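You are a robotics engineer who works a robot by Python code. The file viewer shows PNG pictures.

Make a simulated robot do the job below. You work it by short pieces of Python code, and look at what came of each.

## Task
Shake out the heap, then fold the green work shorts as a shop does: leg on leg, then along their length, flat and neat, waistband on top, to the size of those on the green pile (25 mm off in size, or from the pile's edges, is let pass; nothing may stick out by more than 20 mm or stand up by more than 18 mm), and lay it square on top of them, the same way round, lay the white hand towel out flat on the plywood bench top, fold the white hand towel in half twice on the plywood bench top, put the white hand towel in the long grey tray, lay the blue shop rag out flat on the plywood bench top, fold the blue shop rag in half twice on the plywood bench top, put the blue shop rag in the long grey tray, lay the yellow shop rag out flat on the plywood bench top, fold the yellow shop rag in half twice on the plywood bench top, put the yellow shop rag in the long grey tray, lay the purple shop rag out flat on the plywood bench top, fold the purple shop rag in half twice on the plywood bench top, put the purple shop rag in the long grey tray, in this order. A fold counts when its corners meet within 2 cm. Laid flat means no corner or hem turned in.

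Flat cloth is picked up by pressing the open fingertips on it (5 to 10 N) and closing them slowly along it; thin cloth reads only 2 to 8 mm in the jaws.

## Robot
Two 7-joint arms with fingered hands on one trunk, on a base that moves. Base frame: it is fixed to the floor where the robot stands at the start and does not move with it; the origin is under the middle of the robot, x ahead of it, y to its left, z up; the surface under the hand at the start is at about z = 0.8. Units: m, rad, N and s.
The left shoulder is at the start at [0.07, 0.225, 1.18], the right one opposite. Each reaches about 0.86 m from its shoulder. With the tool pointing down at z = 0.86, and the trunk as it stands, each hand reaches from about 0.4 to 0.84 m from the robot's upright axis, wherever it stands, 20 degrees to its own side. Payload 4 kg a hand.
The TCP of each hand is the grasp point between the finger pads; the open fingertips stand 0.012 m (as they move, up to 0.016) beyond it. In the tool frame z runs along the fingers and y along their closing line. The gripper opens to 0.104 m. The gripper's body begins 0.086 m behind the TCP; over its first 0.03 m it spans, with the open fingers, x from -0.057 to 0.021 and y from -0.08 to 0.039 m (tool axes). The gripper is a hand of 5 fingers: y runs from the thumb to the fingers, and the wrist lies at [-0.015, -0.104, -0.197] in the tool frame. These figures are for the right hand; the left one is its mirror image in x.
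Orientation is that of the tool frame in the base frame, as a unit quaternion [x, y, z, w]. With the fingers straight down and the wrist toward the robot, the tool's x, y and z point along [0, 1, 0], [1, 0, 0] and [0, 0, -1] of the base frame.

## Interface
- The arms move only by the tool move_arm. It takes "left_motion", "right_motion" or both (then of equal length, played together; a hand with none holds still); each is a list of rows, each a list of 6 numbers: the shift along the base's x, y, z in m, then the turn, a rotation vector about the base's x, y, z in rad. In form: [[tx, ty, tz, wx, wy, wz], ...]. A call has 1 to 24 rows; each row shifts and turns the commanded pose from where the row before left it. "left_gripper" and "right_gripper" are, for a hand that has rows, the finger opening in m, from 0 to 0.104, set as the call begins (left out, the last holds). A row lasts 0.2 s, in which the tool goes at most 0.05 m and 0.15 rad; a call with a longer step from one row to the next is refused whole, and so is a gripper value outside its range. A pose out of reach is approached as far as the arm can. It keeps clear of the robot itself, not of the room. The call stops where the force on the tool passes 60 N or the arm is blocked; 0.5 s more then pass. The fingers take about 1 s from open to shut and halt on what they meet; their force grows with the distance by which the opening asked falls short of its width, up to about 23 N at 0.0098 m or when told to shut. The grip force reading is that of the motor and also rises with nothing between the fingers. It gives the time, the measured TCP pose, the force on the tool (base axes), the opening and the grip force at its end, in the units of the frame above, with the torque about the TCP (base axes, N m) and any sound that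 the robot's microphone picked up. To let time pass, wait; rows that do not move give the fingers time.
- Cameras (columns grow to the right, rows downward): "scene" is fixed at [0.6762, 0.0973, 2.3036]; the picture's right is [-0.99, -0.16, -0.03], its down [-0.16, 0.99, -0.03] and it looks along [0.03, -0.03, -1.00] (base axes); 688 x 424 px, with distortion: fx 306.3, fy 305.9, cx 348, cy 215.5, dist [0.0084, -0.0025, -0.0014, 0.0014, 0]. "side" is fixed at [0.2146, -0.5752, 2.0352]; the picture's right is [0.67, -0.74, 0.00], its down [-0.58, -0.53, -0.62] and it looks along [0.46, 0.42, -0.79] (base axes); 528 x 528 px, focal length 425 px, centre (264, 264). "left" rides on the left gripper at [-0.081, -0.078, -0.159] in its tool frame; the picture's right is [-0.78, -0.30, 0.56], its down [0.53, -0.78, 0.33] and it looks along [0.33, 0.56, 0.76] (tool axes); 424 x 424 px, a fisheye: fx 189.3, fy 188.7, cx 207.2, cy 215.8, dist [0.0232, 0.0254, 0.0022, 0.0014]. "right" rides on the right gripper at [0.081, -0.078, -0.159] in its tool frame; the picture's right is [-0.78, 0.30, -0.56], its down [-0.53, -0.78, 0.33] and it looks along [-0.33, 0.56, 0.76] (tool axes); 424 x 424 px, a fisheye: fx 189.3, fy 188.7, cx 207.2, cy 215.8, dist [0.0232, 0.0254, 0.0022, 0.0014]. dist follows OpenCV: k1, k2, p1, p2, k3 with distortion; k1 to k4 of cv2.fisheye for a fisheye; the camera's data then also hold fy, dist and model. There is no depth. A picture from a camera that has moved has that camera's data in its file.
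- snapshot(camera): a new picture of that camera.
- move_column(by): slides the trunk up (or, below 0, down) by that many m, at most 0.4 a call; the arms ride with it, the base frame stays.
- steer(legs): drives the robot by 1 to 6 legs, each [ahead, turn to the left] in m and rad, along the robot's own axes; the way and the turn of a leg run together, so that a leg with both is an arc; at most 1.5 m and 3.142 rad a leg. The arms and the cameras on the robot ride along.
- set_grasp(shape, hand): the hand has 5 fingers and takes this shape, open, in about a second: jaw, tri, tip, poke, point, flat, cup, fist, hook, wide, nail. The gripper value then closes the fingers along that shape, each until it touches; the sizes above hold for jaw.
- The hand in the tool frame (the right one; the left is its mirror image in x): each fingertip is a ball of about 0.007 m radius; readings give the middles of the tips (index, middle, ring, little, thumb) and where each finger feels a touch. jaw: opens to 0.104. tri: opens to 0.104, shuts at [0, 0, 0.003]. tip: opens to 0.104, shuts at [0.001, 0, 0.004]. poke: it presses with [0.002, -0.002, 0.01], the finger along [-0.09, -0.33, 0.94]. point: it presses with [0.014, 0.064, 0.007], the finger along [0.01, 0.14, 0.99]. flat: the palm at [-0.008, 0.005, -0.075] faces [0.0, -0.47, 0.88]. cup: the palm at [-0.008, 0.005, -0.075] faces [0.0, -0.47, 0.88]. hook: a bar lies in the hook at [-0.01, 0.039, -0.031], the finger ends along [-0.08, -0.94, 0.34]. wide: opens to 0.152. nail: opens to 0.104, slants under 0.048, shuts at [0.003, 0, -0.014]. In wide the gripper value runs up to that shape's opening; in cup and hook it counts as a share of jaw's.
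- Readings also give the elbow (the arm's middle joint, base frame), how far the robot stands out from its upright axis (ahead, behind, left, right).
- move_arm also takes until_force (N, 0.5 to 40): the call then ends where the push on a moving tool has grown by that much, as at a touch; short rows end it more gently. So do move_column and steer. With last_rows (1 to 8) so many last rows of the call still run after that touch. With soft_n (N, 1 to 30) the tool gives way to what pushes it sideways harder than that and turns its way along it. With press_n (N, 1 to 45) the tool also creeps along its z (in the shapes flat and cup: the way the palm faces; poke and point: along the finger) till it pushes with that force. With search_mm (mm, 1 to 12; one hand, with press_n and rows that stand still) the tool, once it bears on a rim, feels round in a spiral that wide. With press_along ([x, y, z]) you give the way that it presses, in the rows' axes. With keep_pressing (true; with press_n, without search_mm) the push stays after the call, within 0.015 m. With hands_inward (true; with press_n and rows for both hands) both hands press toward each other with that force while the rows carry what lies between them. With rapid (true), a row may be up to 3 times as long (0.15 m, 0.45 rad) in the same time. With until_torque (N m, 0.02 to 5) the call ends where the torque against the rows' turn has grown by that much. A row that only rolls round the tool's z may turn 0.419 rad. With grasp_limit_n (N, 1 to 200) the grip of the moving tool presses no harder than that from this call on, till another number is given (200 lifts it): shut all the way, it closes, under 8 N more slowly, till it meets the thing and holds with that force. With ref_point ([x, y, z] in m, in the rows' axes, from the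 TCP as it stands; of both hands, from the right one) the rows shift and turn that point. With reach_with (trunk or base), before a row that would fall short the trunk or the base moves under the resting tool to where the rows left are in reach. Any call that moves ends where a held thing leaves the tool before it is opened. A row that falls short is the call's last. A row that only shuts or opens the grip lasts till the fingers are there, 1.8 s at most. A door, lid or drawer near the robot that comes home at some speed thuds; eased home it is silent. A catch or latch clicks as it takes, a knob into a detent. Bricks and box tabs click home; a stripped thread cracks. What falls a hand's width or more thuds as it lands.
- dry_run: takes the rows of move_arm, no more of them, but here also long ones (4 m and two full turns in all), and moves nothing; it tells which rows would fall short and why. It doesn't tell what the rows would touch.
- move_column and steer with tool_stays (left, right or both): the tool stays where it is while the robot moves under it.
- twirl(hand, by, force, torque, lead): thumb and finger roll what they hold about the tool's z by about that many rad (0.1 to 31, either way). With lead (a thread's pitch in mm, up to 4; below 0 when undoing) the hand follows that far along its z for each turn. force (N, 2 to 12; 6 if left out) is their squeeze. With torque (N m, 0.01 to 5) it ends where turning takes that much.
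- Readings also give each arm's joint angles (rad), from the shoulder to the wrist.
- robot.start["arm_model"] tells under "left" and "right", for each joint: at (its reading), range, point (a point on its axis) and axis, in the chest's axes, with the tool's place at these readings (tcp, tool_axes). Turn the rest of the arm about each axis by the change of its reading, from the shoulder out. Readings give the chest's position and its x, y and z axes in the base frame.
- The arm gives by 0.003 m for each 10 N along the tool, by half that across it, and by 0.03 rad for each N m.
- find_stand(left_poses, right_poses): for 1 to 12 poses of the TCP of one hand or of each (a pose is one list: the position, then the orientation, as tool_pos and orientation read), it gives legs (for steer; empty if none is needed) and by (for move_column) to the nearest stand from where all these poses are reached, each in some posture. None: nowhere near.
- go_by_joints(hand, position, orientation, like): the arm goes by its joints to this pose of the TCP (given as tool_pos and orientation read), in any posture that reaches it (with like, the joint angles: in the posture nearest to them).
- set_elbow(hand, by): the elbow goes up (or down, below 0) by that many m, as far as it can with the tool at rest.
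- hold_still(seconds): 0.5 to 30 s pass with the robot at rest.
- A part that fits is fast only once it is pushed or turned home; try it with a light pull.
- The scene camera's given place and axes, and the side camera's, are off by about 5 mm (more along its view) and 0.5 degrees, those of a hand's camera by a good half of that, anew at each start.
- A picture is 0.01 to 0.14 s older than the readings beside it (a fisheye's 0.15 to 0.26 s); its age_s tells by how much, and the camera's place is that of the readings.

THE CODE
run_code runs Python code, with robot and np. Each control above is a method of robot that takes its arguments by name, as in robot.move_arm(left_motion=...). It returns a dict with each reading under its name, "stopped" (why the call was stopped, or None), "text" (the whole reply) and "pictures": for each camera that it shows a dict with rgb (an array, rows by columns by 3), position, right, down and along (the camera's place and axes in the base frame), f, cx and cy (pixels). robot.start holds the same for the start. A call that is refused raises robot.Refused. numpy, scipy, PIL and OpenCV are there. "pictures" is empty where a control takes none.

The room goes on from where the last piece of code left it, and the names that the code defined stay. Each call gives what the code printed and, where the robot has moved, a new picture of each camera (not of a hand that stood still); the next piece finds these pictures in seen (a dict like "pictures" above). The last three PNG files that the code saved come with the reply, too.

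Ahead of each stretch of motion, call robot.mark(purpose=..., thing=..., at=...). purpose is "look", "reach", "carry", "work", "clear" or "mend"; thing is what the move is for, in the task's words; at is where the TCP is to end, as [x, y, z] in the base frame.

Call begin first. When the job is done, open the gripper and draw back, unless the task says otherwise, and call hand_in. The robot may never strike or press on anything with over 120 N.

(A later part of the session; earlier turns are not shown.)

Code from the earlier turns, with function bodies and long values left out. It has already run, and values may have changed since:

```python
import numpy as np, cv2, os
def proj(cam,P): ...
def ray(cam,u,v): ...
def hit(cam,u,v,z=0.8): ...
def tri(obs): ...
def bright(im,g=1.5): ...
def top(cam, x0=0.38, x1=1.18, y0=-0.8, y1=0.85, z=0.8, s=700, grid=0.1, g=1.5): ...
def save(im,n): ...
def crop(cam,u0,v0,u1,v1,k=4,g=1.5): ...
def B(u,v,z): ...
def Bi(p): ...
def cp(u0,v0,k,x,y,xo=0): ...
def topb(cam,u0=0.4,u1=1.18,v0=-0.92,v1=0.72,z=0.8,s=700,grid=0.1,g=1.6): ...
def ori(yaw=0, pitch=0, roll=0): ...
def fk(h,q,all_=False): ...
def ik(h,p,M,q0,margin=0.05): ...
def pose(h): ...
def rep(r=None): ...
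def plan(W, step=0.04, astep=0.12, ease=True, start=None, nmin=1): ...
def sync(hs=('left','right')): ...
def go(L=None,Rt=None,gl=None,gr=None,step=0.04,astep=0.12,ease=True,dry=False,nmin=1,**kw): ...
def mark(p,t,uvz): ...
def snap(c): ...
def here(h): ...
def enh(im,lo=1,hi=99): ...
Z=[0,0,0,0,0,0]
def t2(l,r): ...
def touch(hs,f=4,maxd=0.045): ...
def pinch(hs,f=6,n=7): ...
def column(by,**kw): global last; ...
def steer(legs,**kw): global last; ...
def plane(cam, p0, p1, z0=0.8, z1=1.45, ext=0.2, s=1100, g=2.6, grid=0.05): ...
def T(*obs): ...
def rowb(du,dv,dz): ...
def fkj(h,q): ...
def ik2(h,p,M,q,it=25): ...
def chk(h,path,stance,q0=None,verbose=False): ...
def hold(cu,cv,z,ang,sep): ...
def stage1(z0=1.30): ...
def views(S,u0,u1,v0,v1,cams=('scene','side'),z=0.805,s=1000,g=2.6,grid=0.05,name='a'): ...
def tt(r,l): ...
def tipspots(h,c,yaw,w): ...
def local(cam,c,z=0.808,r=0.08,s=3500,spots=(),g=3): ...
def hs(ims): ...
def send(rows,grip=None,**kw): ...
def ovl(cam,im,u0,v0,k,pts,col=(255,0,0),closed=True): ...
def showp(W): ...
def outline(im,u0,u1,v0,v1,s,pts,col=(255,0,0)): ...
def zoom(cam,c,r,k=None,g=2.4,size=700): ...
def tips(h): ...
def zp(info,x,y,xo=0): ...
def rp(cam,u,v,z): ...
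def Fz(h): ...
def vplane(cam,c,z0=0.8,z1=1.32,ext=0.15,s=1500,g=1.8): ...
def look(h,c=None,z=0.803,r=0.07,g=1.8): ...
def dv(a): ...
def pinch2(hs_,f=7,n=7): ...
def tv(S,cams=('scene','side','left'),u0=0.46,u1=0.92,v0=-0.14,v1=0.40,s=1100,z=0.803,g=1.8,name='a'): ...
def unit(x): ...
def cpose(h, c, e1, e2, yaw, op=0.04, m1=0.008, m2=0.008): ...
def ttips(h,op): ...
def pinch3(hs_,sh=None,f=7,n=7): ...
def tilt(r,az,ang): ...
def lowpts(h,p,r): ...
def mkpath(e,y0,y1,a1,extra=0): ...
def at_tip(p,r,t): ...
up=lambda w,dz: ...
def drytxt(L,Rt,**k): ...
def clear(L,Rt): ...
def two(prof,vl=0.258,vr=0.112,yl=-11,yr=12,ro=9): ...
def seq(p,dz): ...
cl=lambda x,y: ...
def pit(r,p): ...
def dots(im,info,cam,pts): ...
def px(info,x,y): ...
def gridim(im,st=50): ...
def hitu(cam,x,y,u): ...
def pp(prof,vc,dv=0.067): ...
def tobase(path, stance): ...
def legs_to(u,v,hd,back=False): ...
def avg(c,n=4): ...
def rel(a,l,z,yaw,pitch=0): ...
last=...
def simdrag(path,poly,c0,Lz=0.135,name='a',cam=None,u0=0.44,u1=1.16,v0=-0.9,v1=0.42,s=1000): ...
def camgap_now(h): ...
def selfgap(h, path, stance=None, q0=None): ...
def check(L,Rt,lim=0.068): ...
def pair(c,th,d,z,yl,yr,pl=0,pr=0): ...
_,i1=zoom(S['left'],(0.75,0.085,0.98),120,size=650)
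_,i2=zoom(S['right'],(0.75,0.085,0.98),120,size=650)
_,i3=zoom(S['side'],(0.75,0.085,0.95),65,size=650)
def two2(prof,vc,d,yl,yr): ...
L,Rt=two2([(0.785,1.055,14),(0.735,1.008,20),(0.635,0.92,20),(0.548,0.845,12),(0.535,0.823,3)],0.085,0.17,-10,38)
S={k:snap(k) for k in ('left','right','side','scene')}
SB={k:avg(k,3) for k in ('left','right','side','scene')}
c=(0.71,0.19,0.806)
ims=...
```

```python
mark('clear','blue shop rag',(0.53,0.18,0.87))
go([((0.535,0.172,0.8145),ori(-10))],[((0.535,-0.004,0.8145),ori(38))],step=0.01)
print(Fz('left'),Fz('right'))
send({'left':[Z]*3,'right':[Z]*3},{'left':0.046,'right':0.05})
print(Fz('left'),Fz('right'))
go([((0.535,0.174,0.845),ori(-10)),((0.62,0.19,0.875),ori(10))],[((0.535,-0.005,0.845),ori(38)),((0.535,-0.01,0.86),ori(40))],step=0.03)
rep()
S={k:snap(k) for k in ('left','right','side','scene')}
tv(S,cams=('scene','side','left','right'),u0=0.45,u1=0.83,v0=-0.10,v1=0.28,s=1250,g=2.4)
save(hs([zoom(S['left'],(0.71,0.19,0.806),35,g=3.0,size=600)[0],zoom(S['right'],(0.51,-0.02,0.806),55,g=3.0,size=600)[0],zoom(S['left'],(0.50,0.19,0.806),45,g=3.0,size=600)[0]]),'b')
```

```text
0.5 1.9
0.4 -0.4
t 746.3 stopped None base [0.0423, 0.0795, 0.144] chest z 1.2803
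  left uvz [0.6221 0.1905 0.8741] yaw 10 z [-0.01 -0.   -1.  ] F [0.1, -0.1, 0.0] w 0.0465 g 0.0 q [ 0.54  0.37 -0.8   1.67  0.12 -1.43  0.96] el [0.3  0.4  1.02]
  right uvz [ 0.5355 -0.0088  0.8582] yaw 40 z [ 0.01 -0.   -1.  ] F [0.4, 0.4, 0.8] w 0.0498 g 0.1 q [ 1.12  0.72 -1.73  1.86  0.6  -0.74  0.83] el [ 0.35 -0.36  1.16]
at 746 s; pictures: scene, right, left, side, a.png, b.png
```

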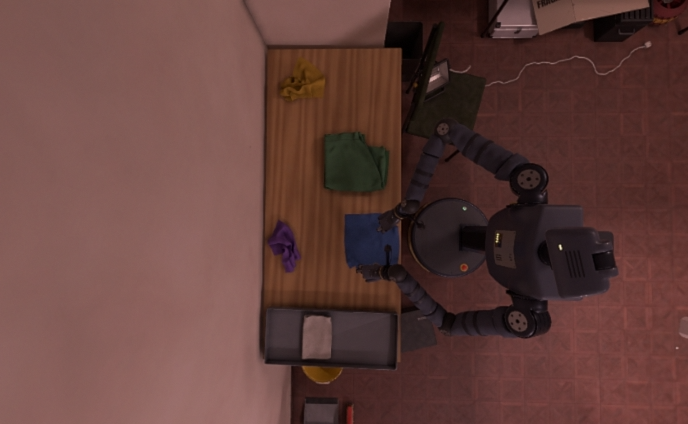

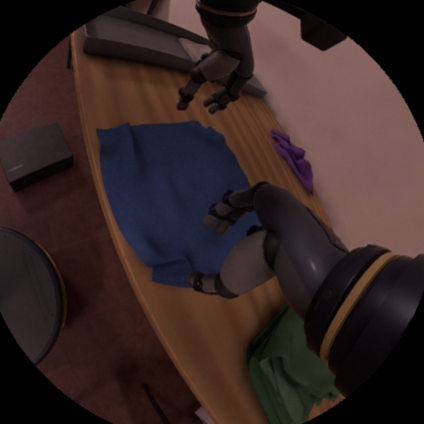

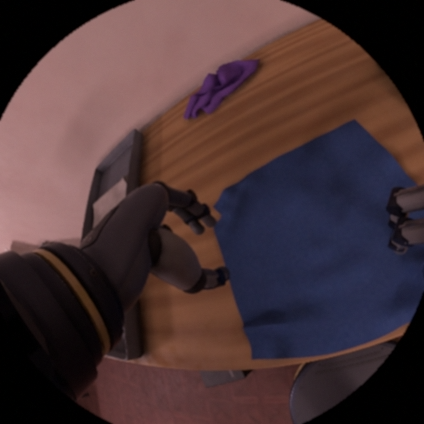

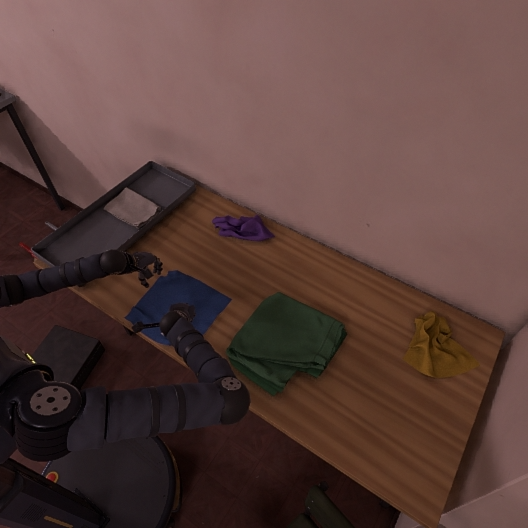

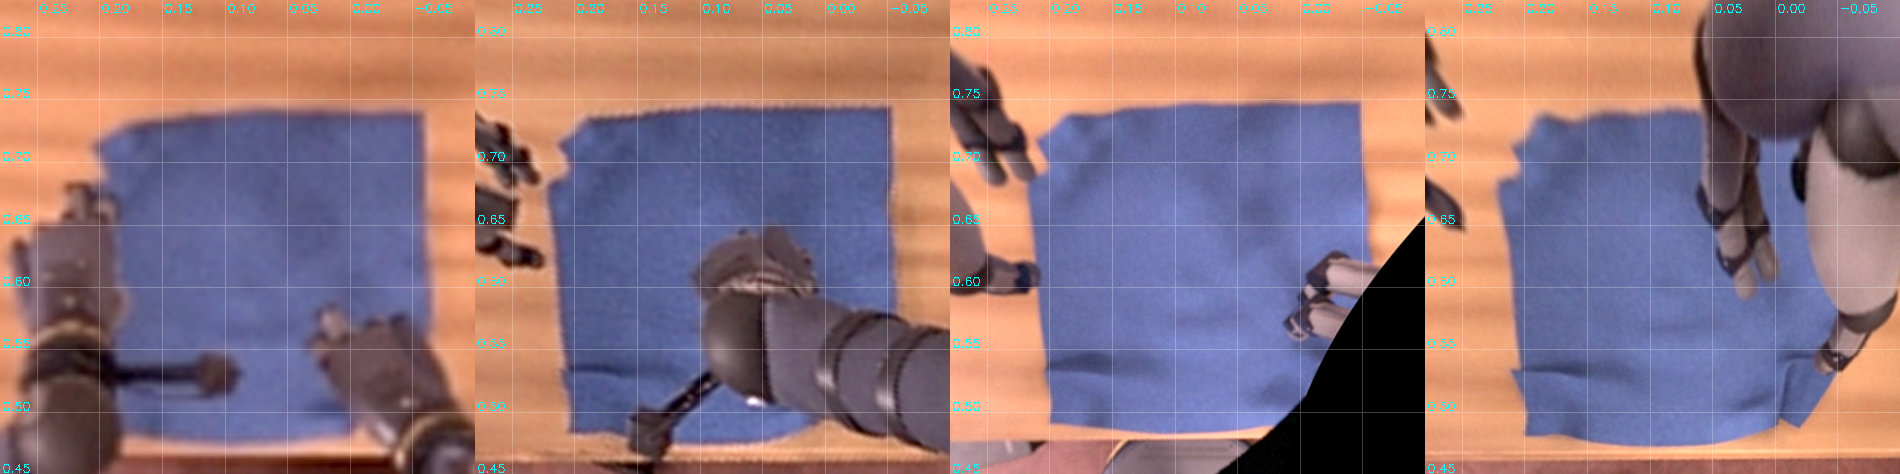

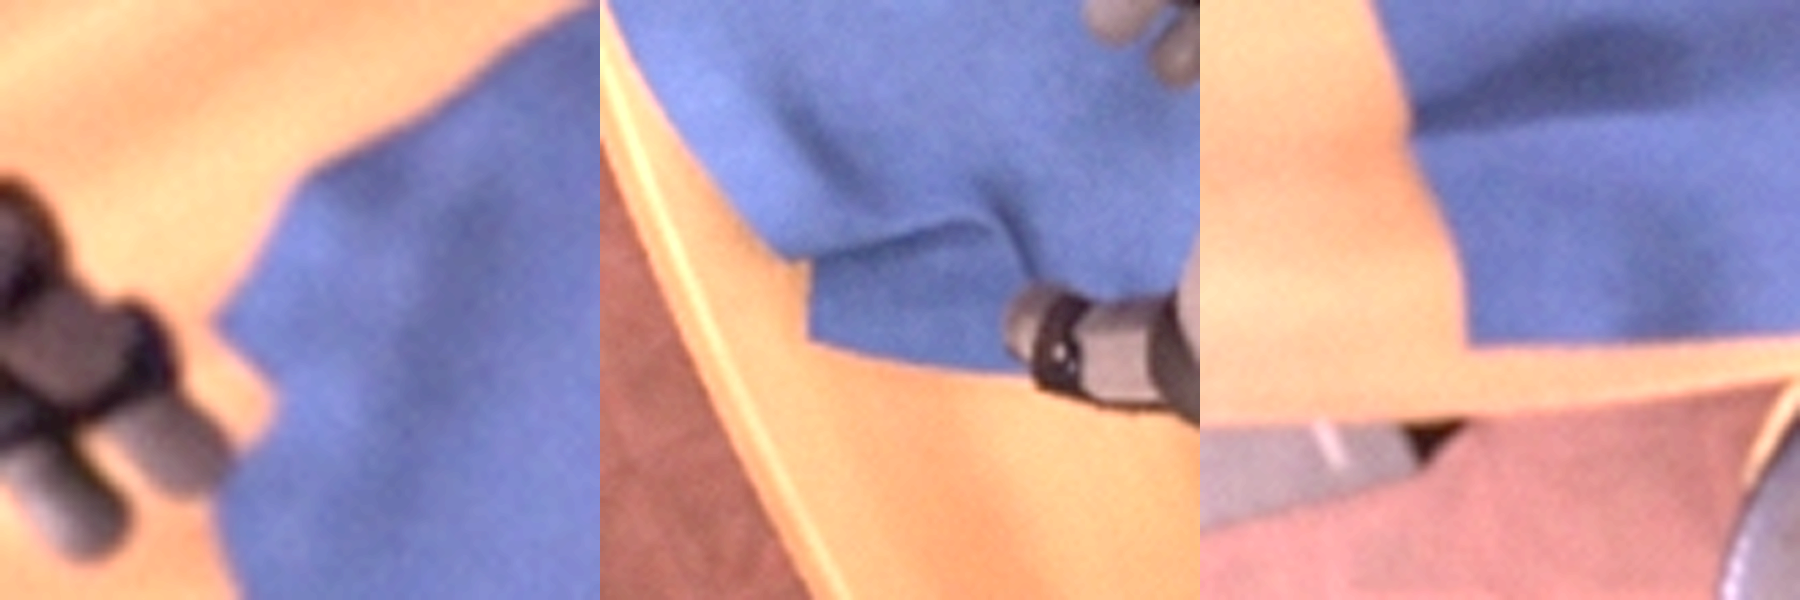

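```python
mark('mend','blue shop rag',(0.745,0.21,0.82))
rl=ori(18,12);rr=ori(40,12)
tl=np.array(last['left_fingertips'][4]);tr=np.array(last['right_fingertips'][4])
L=[(at_tip((0.70,0.196,0.845),rl,tl),rl),(at_tip((0.713,0.198,0.813),rl,tl),rl)]
Rt=[(at_tip((0.500,-0.024,0.838),rr,tr),rr),(at_tip((0.500,-0.023,0.813),rr,tr),rr)]
if check(L,Rt): go(L,Rt,step=0.025)
print(tips('left')[[0,1,4]].round(4).tolist(),tips('right')[[0,1,4]].round(4).tolist(),Fz('left'),Fz('right'))
S={k:snap(k) for k in ('left','right')}
save(hs([local(S['left'],(0.71,0.19),z=0.805,r=0.06,s=5000,spots=[tips('left')[4][:2]],g=2.8),local(S['right'],(0.51,-0.02),z=0.805,r=0.06,s=5000,spots=[tips('right')[4][:2]],g=2.8)]),'a')
```

```text
every row is in reach | left cam/forearm [0.107, 0.107] | right cam/forearm [0.107, 0.107] | hands 0.084
[[0.7731, 0.209, 0.824], [0.768, 0.2255, 0.8231], [0.7132, 0.1991, 0.8125]] [[0.5418, 0.0252, 0.8243], [0.5531, 0.0125, 0.8246], [0.4983, -0.0231, 0.8121]] -0.3 -0.6
at 748 s; pictures: scene, right, left, side, a.png
```

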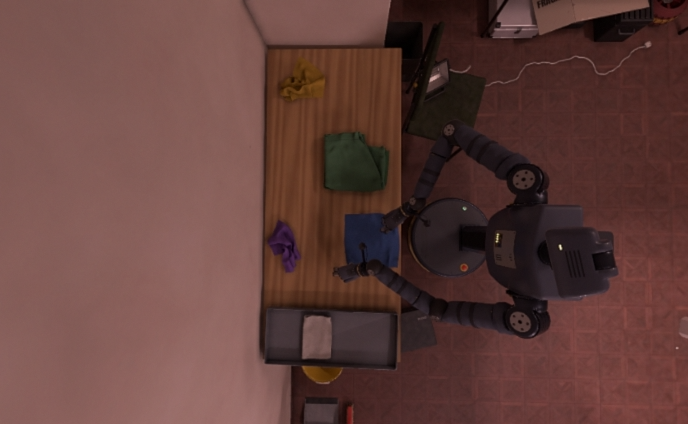

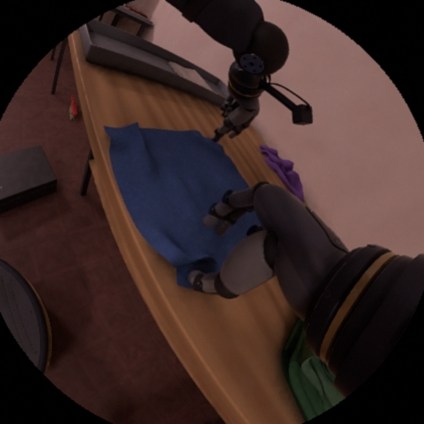

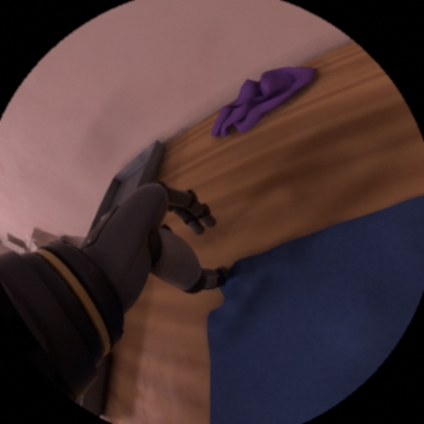

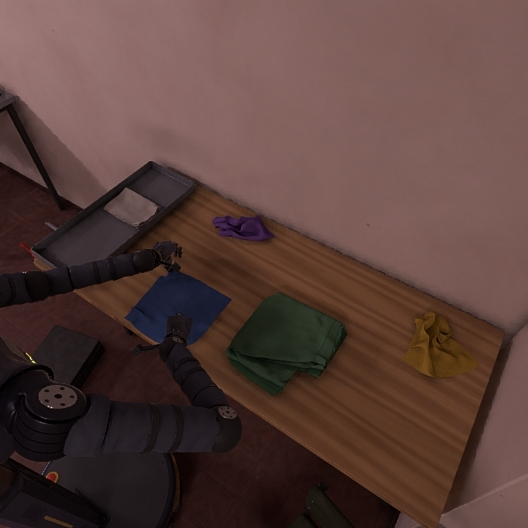

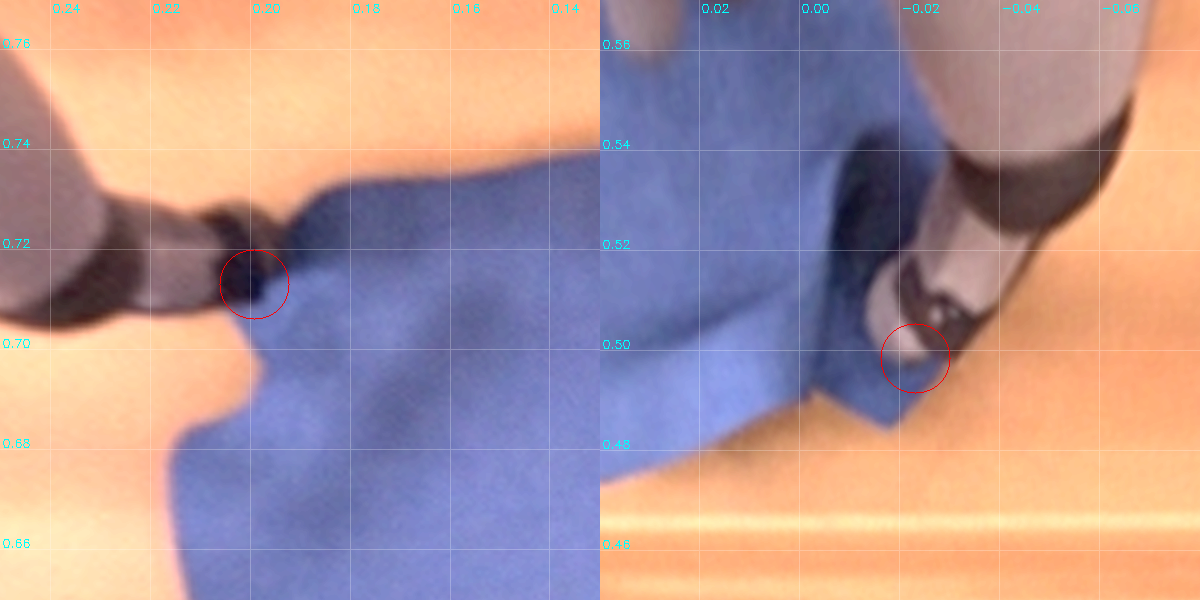

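```python
send({'left':[rowb(0,-0.001,-0.002),Z,Z],'right':[rowb(0.001,0.005,-0.002),Z,Z]},press_n=3,press_along=[0,0,-1])
print(tips('left')[4].round(4),tips('right')[4].round(4),last.get('left_mean force'),last.get('right_mean force'))
send({'left':[rowb(0.032/5,0.022/5,0)]*5+[Z],'right':[rowb(-0.003/5,-0.041/5,0)]*5+[Z]},press_n=3,press_along=[0,0,-1])
print(tips('left')[4].round(4),tips('right')[4].round(4),last['left_contact_force'],last['right_contact_force'])
S={k:snap(k) for k in ('left','right','side','scene')}
tv(S,cams=('scene','side','left','right'),u0=0.45,u1=0.83,v0=-0.10,v1=0.28,s=1250,g=2.4)
save(hs([local(S['left'],(0.72,0.2),z=0.805,r=0.06,s=5000,spots=[tips('left')[4][:2]],g=2.8),local(S['right'],(0.51,-0.04),z=0.805,r=0.06,s=5000,spots=[tips('right')[4][:2]],g=2.8)]),'b')
```

```text
[0.7142 0.1987 0.8092] [ 0.4994 -0.0168  0.8103] [-0.42, 0.18, 2.77] [-0.06, -0.9, 3.91]
[0.7462 0.2186 0.8096] [ 0.4967 -0.0576  0.8103] [-1.3, -1.0, 3.0] [-0.3, 0.9, 3.4]
at 751 s; pictures: scene, right, left, side, a.png, b.png
```

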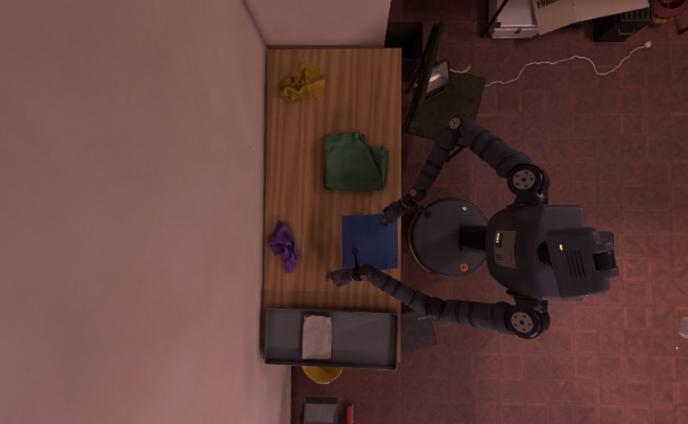

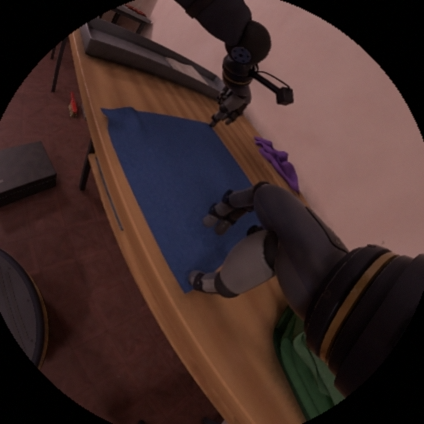

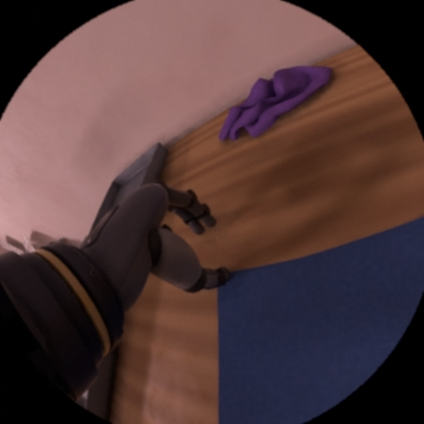

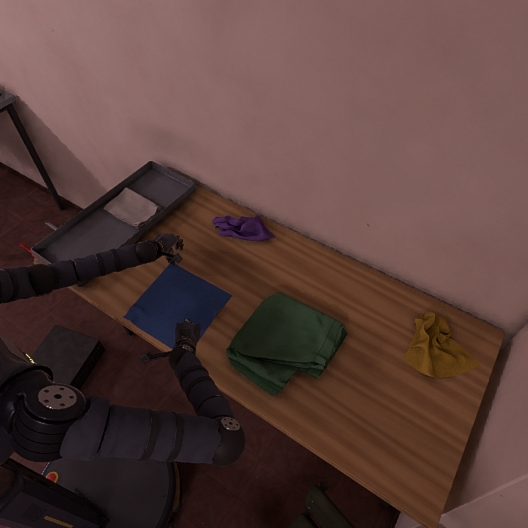

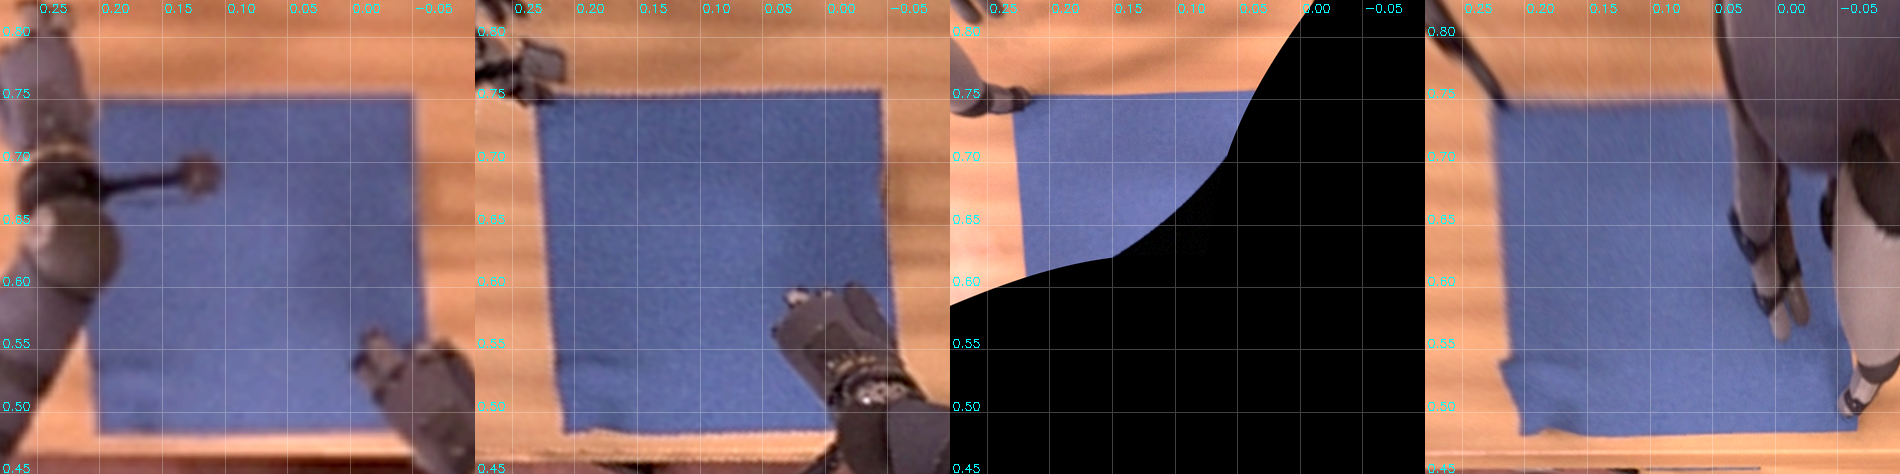

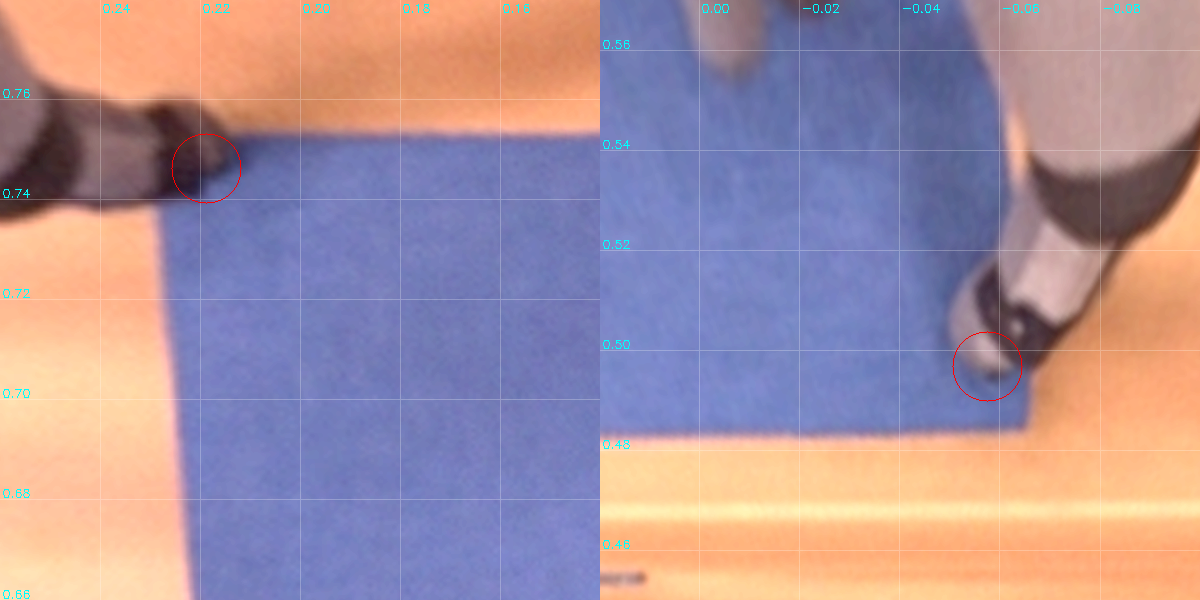

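```python
sync()
cD=(0.484,0.205);cA=(0.484,-0.066)
pL,o=cpose('left',cD,(0,-1),(1,0.08),-4,op=0.04,m1=0.010,m2=0.009);pR,o=cpose('right',cA,(0,1),(1,0.07),10,op=0.04,m1=0.010,m2=0.009);print(pL,pR)
mark('reach','blue shop rag',(pL[0],pL[1],0.815))
pl=Bi(pose('left')[0]);pr=Bi(pose('right')[0])
L=[((pl[0],pl[1],0.845),None),((0.66,0.215,0.885),ori(5,3)),((pL[0],pL[1],0.855),ori(-4))]
Rt=[((pr[0],pr[1],0.845),None),((0.52,-0.044,0.865),ori(22,4)),((pR[0],pR[1],0.855),ori(10))]
if check(L,Rt): go(L,Rt,gl=None,gr=None,step=0.028)
send({'left':[Z]*2,'right':[Z]*2},{'left':0.04,'right':0.04})
rep()
S={k:snap(k) for k in ('left','right','side','scene')}
tv(S,cams=('scene','side','left','right'),u0=0.45,u1=0.83,v0=-0.10,v1=0.28,s=1250,g=2.4)
save(hs([local(S[h],c,z=0.802,r=0.06,s=5000,spots=[x[:2] for x in tips(h)[[0,1,4]]],g=2.8) for h,c in (('left',(0.52,0.18)),('right',(0.52,-0.04)))]),'b')
```

```text
[0.51990557 0.19383428] [ 0.51956784 -0.04836176]
every row is in reach | left cam/forearm [0.107, 0.107, 0.107] | right cam/forearm [0.107, 0.107, 0.107] | hands 0.051
t 754.8 stopped None base [0.0423, 0.0795, 0.144] chest z 1.2812
  left uvz [0.5193 0.1954 0.8541] yaw -4 z [ 0.01  0.   -1.  ] F [0.0, 0.6, 0.0] w 0.0399 g 0.0 q [ 0.33  0.57 -0.86  2.    0.12 -1.33  0.92] el [0.23 0.46 1.01]
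  right uvz [ 0.5194 -0.0476  0.8536] yaw 10 z [ 0.  0. -1.] F [0.1, -0.2, -1.1] w 0.0394 g 0.1 q [ 0.87  0.76 -1.52  1.98  0.3  -1.14  1.29] el [ 0.31 -0.37  1.12]
at 755 s; pictures: scene, right, left, side, a.png, b.png
```

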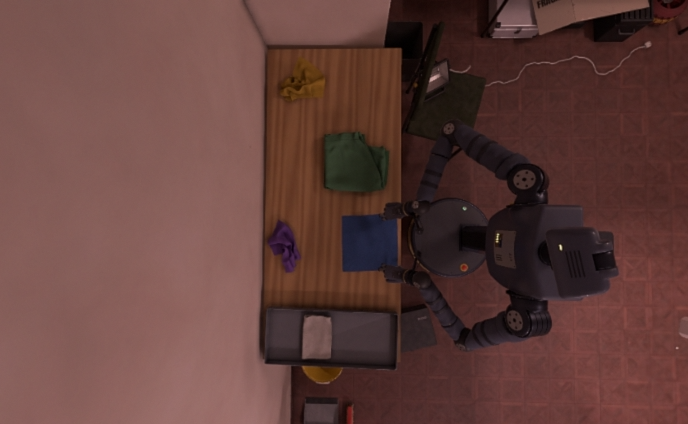

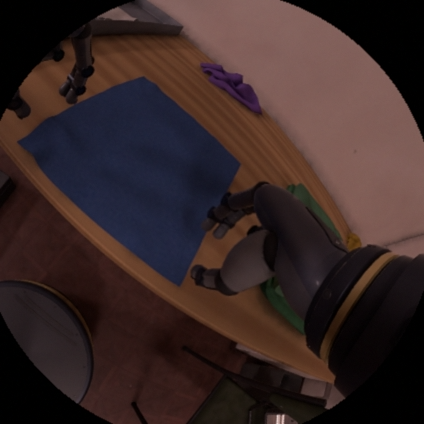

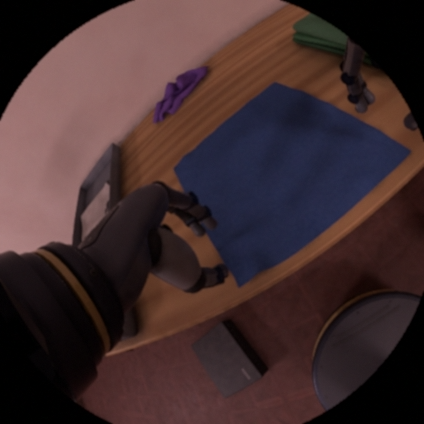

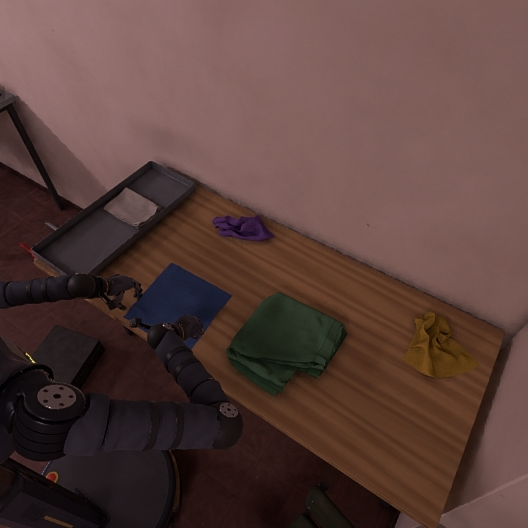

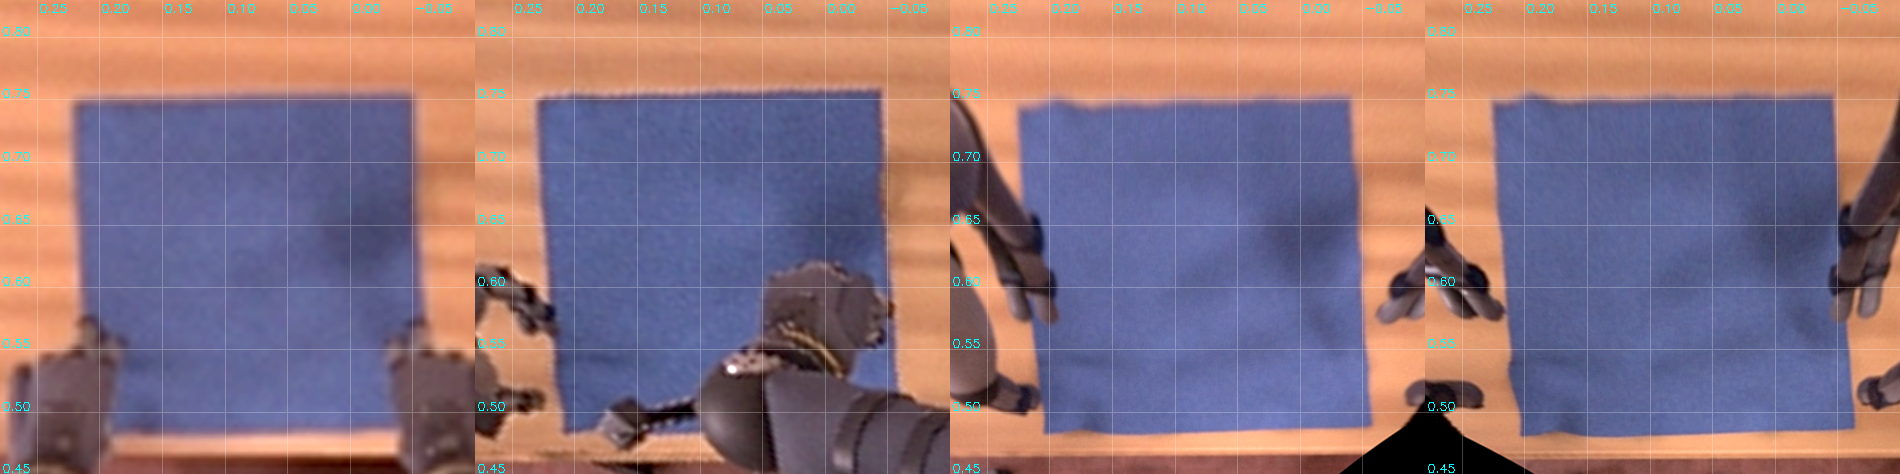

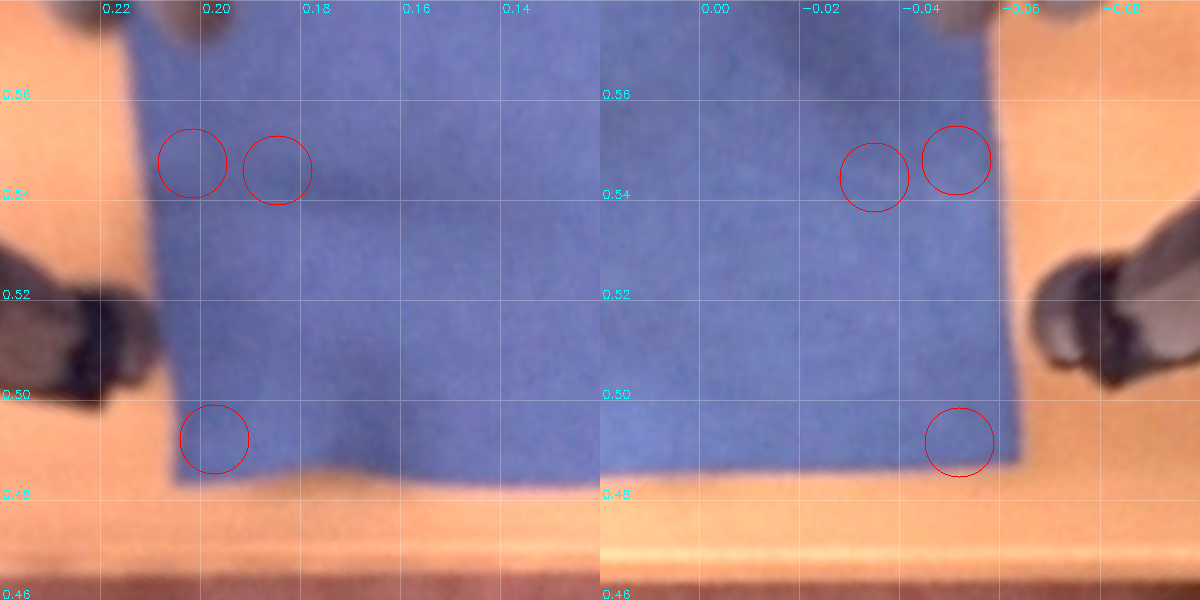

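```python
go([((0.521,0.191,0.816),ori(-4))],[((0.5245,-0.046,0.816),ori(8))],step=0.02)
pinch3(['left','right'],{'left':(0,-0.005),'right':(0,0.005)},f=7,n=7)
mark('work','blue shop rag',(0.56,0.19,0.82))
print(np.linalg.norm(pose('left')[0]-pose('right')[0]))
L,Rt=two2([(0.52,0.865,0)],0.073,0.224,-4,6)
if check(L,Rt): go(L,Rt,step=0.025)
rep()
S={k:snap(k) for k in ('left','right')}
save(hs([cv2.resize(bright(S[k]['rgb'],2.2),None,fx=1.8,fy=1.8) for k in ('left','right')]),'a')
```

```text
press {'left': 0.812, 'right': 0.8122} {'left': 4.68, 'right': 4.85} {'left': [0.808, 0.8079, 0.8093], 'right': [0.8081, 0.8085, 0.8089]}
 shut {'left': ([0.5205, 0.187, 0.8133], 0.0, 7.9), 'right': ([0.5255, -0.0411, 0.8131], 0.0, 20.4)}
0.22815801541913883
every row is in reach | left cam/forearm [0.107] | right cam/forearm [0.107] | hands 0.026
t 760.2 stopped None base [0.0423, 0.0795, 0.144] chest z 1.2806
  left uvz [0.5202 0.1855 0.8601] yaw -4 z [ 0.01  0.   -1.  ] F [0.4, 0.1, -0.2] w 0.0 g 23.2 q [ 0.33  0.54 -0.85  2.01  0.1  -1.37  0.9 ] el [0.23 0.45 1.01]
  right uvz [ 0.519  -0.0381  0.86  ] yaw 6 z [ 0.  0. -1.] F [0.4, 0.5, 0.4] w 0.0 g 23.0 q [ 0.84  0.71 -1.47  2.    0.28 -1.24  1.33] el [ 0.32 -0.35  1.11]
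at 760 s; pictures: scene, right, left, side, a.png
```

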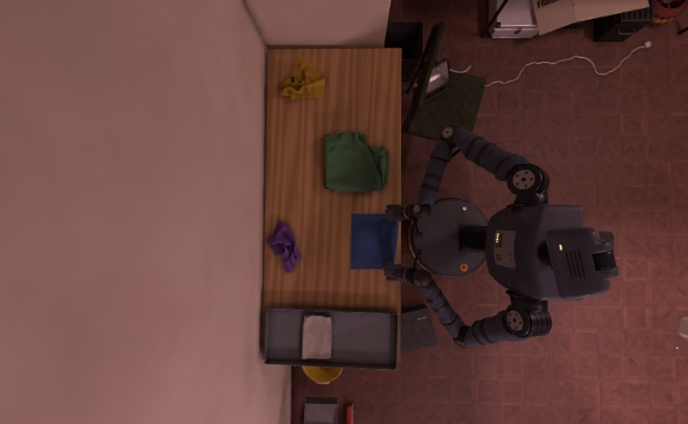

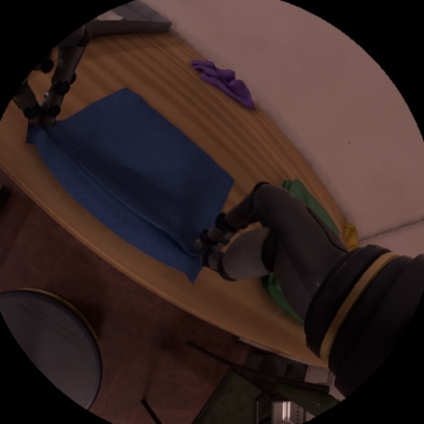

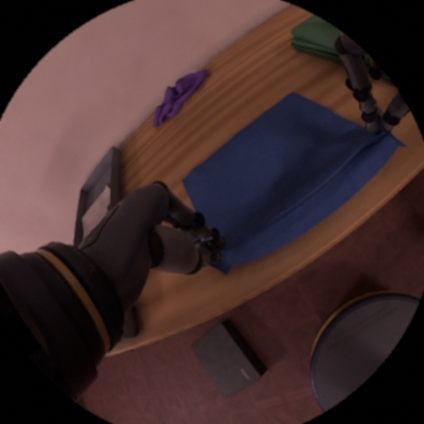

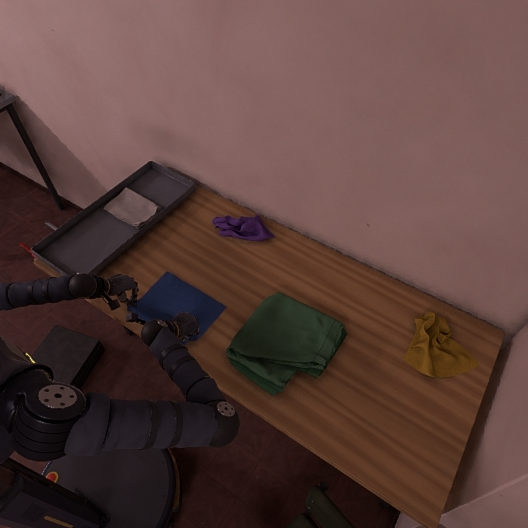

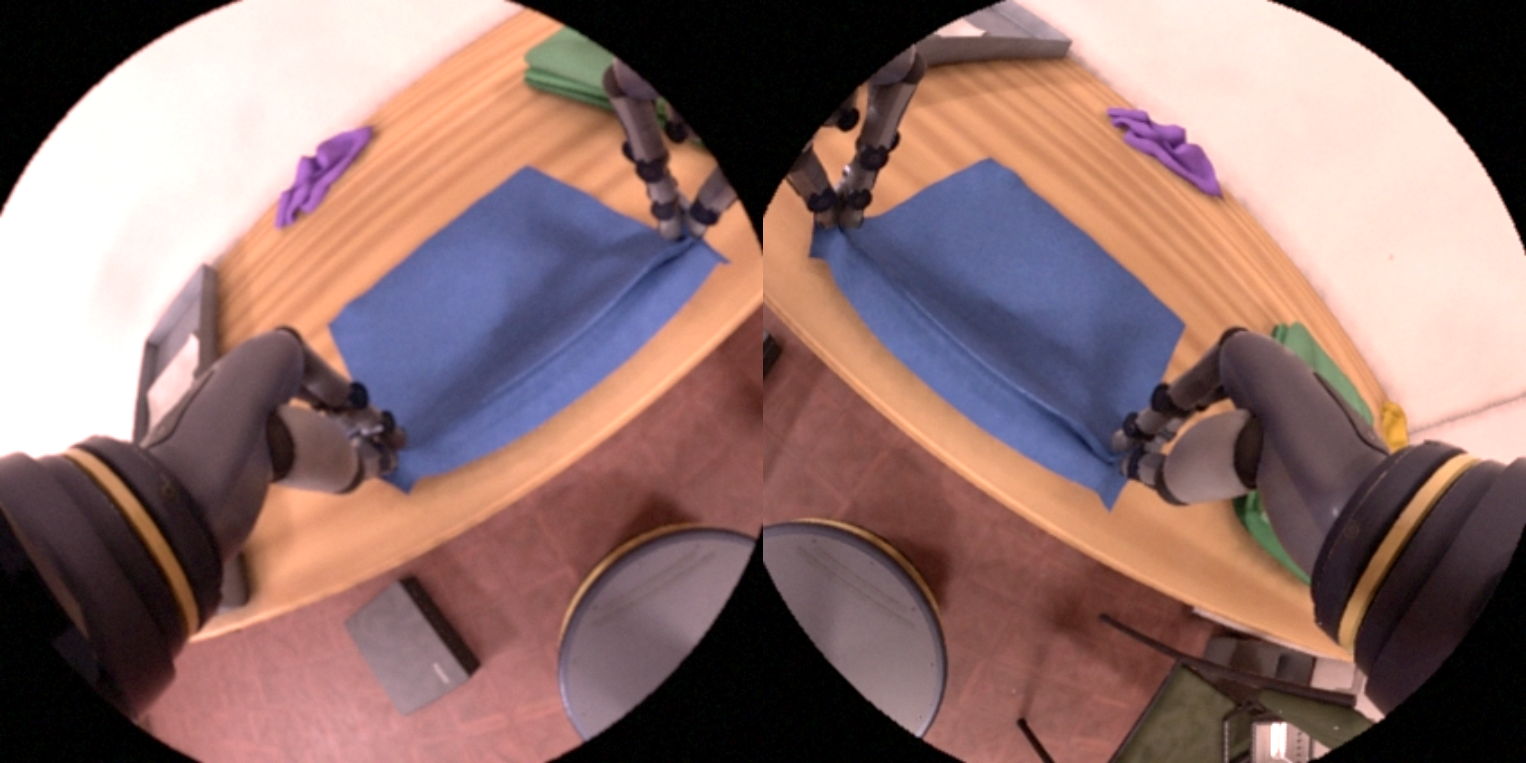

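```python
L,Rt=two2([(0.475,0.97,-6),(0.432,1.05,-14),(0.44,1.0,-10),(0.53,0.965,-4),(0.60,0.925,0),(0.645,0.893,0)],0.08,0.224,-4,6)
if check(L,Rt): go(L,Rt,step=0.03,astep=0.1)
rep();print(np.linalg.norm(pose('left')[0]-pose('right')[0]))
S={k:snap(k) for k in ('left','right','side','scene')}
tv(S,cams=('scene','side','left','right'),u0=0.42,u1=0.76,v0=-0.10,v1=0.28,s=1250,g=2.4)
save(hs([cv2.resize(bright(S[k]['rgb'],2.2),None,fx=1.8,fy=1.8) for k in ('left','right')]),'b')
```

```text
every row is in reach | left cam/forearm [0.107, 0.107, 0.107, 0.107, 0.107, 0.107] | right cam/forearm [0.107, 0.107, 0.107, 0.107, 0.107, 0.107] | hands 0.025
t 764.4 stopped None base [0.0423, 0.0795, 0.144] chest z 1.2803
  left uvz [0.6446 0.1933 0.8928] yaw -4 z [ 0.  0. -1.] F [0.1, -0.5, 0.2] w 0.0 g 23.0 q [ 0.8   0.54 -1.08  1.64  0.43 -1.22  0.93] el [0.34 0.45 1.08]
  right uvz [ 0.6453 -0.0316  0.8944] yaw 6 z [-0.  0. -1.] F [-0.7, 0.9, -0.3] w 0.0 g 23.0 q [ 1.01  0.56 -1.37  1.61  0.54 -1.12  1.06] el [ 0.36 -0.31  1.13]
0.2249363020946152
at 764 s; pictures: scene, right, left, side, a.png, b.png
```

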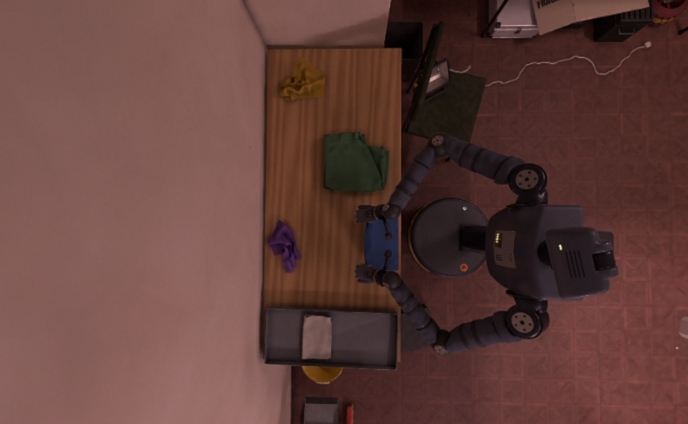

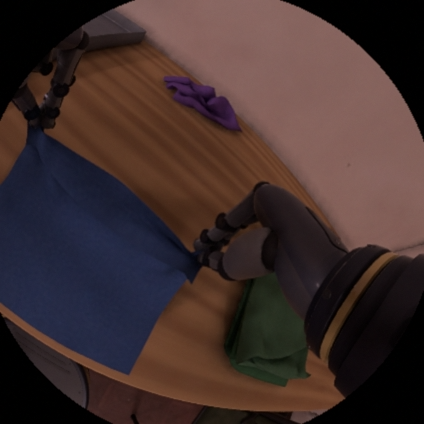

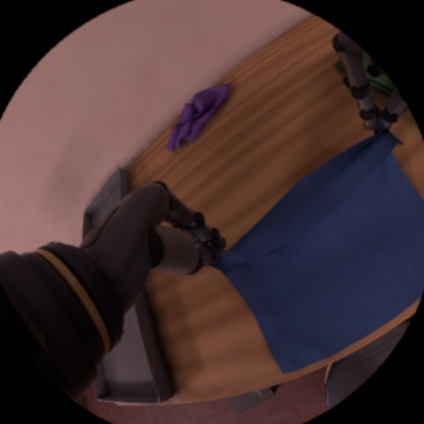

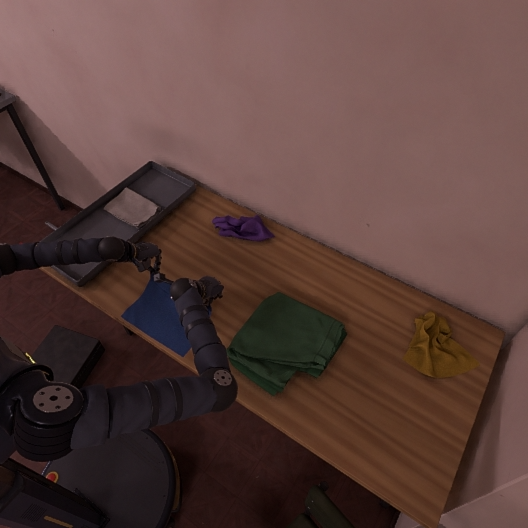

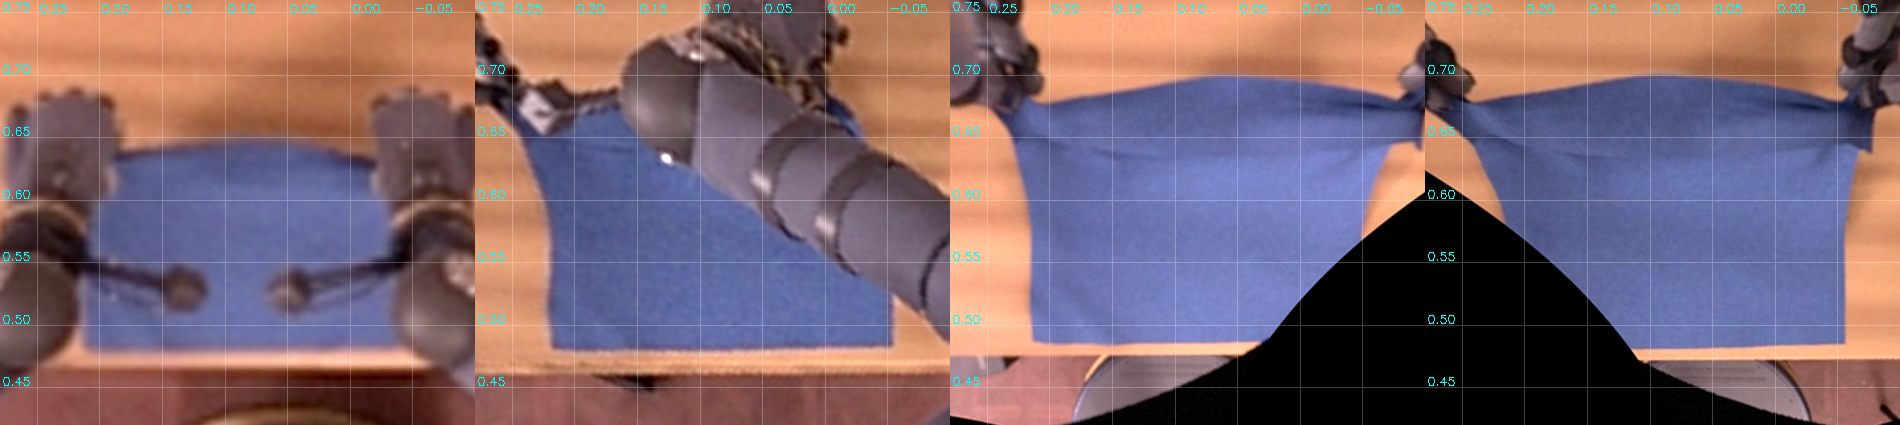

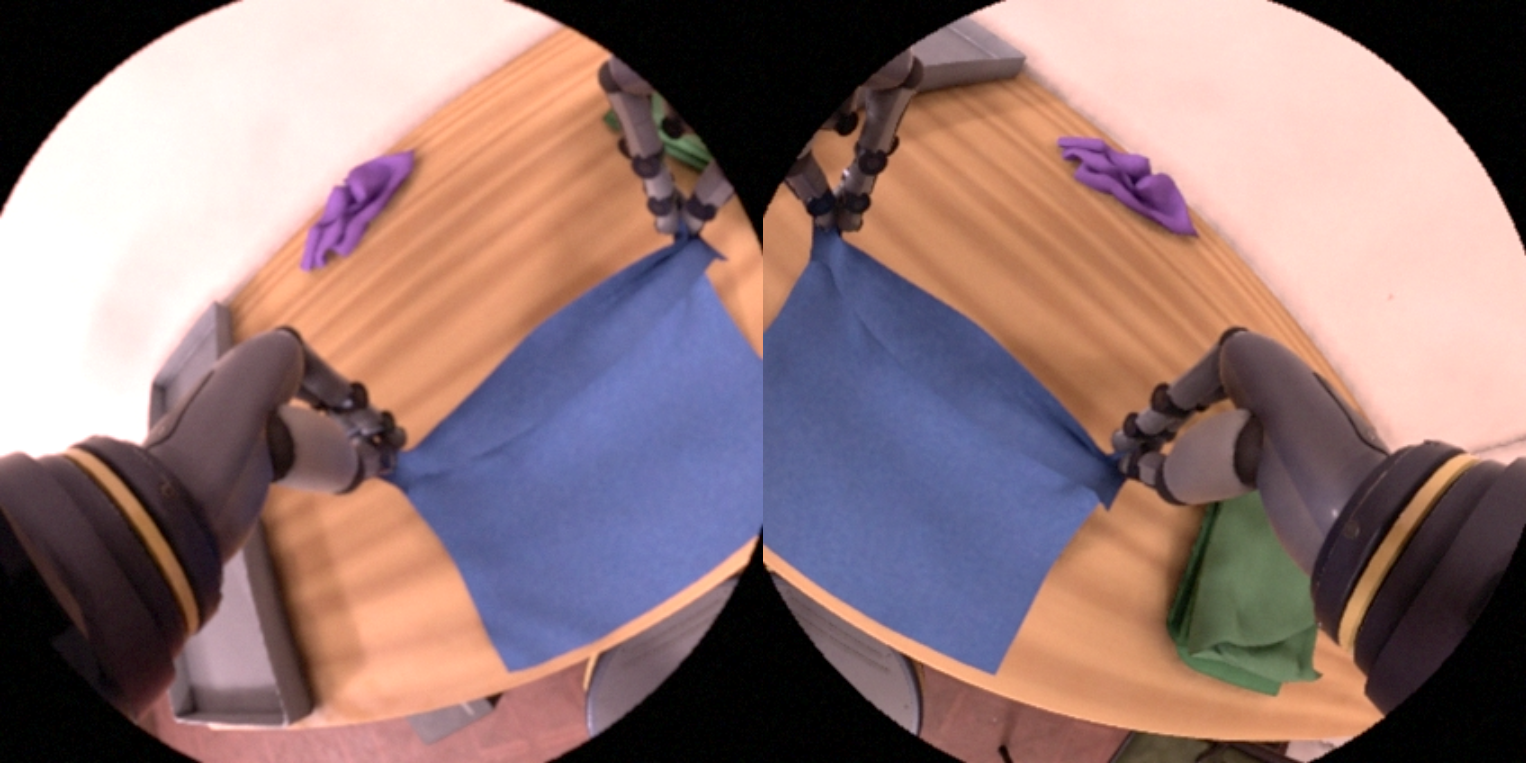

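```python
L,Rt=two2([(0.675,0.89,2),(0.63,0.888,10),(0.575,0.868,18),(0.556,0.848,18)],0.08,0.224,-4,6)
if check(L,Rt): go(L,Rt,step=0.022,astep=0.1)
rep();print(np.linalg.norm(pose('left')[0]-pose('right')[0]))
S={k:snap(k) for k in ('left','right','side','scene')}
tv(S,cams=('scene','side','left','right'),u0=0.44,u1=0.72,v0=-0.10,v1=0.28,s=1250,g=2.4)
save(hs([cv2.resize(bright(S[k]['rgb'],2.4),None,fx=2,fy=2) for k in ('left','right')]),'b')
```

```text
every row is in reach | left cam/forearm [0.107, 0.107, 0.107, 0.107] | right cam/forearm [0.107, 0.107, 0.107, 0.107] | hands 0.026
t 766.7 stopped None base [0.0423, 0.0795, 0.144] chest z 1.2808
  left uvz [0.555  0.1908 0.8484] yaw -4 z [ 0.31 -0.   -0.95] F [-0.5, 0.7, 0.4] w 0.0 g 22.8 q [ 0.44  0.66 -1.16  1.93 -0.25 -1.12  1.29] el [0.25 0.49 1.04]
  right uvz [ 0.5555 -0.0327  0.8485] yaw 6 z [ 0.31  0.   -0.95] F [0.5, -1.1, 0.0] w 0.0 g 23.1 q [ 0.7   0.67 -1.46  1.91 -0.2  -1.16  1.47] el [ 0.3  -0.35  1.07]
0.22347093770779236
at 767 s; pictures: scene, right, left, side, a.png, b.png
```

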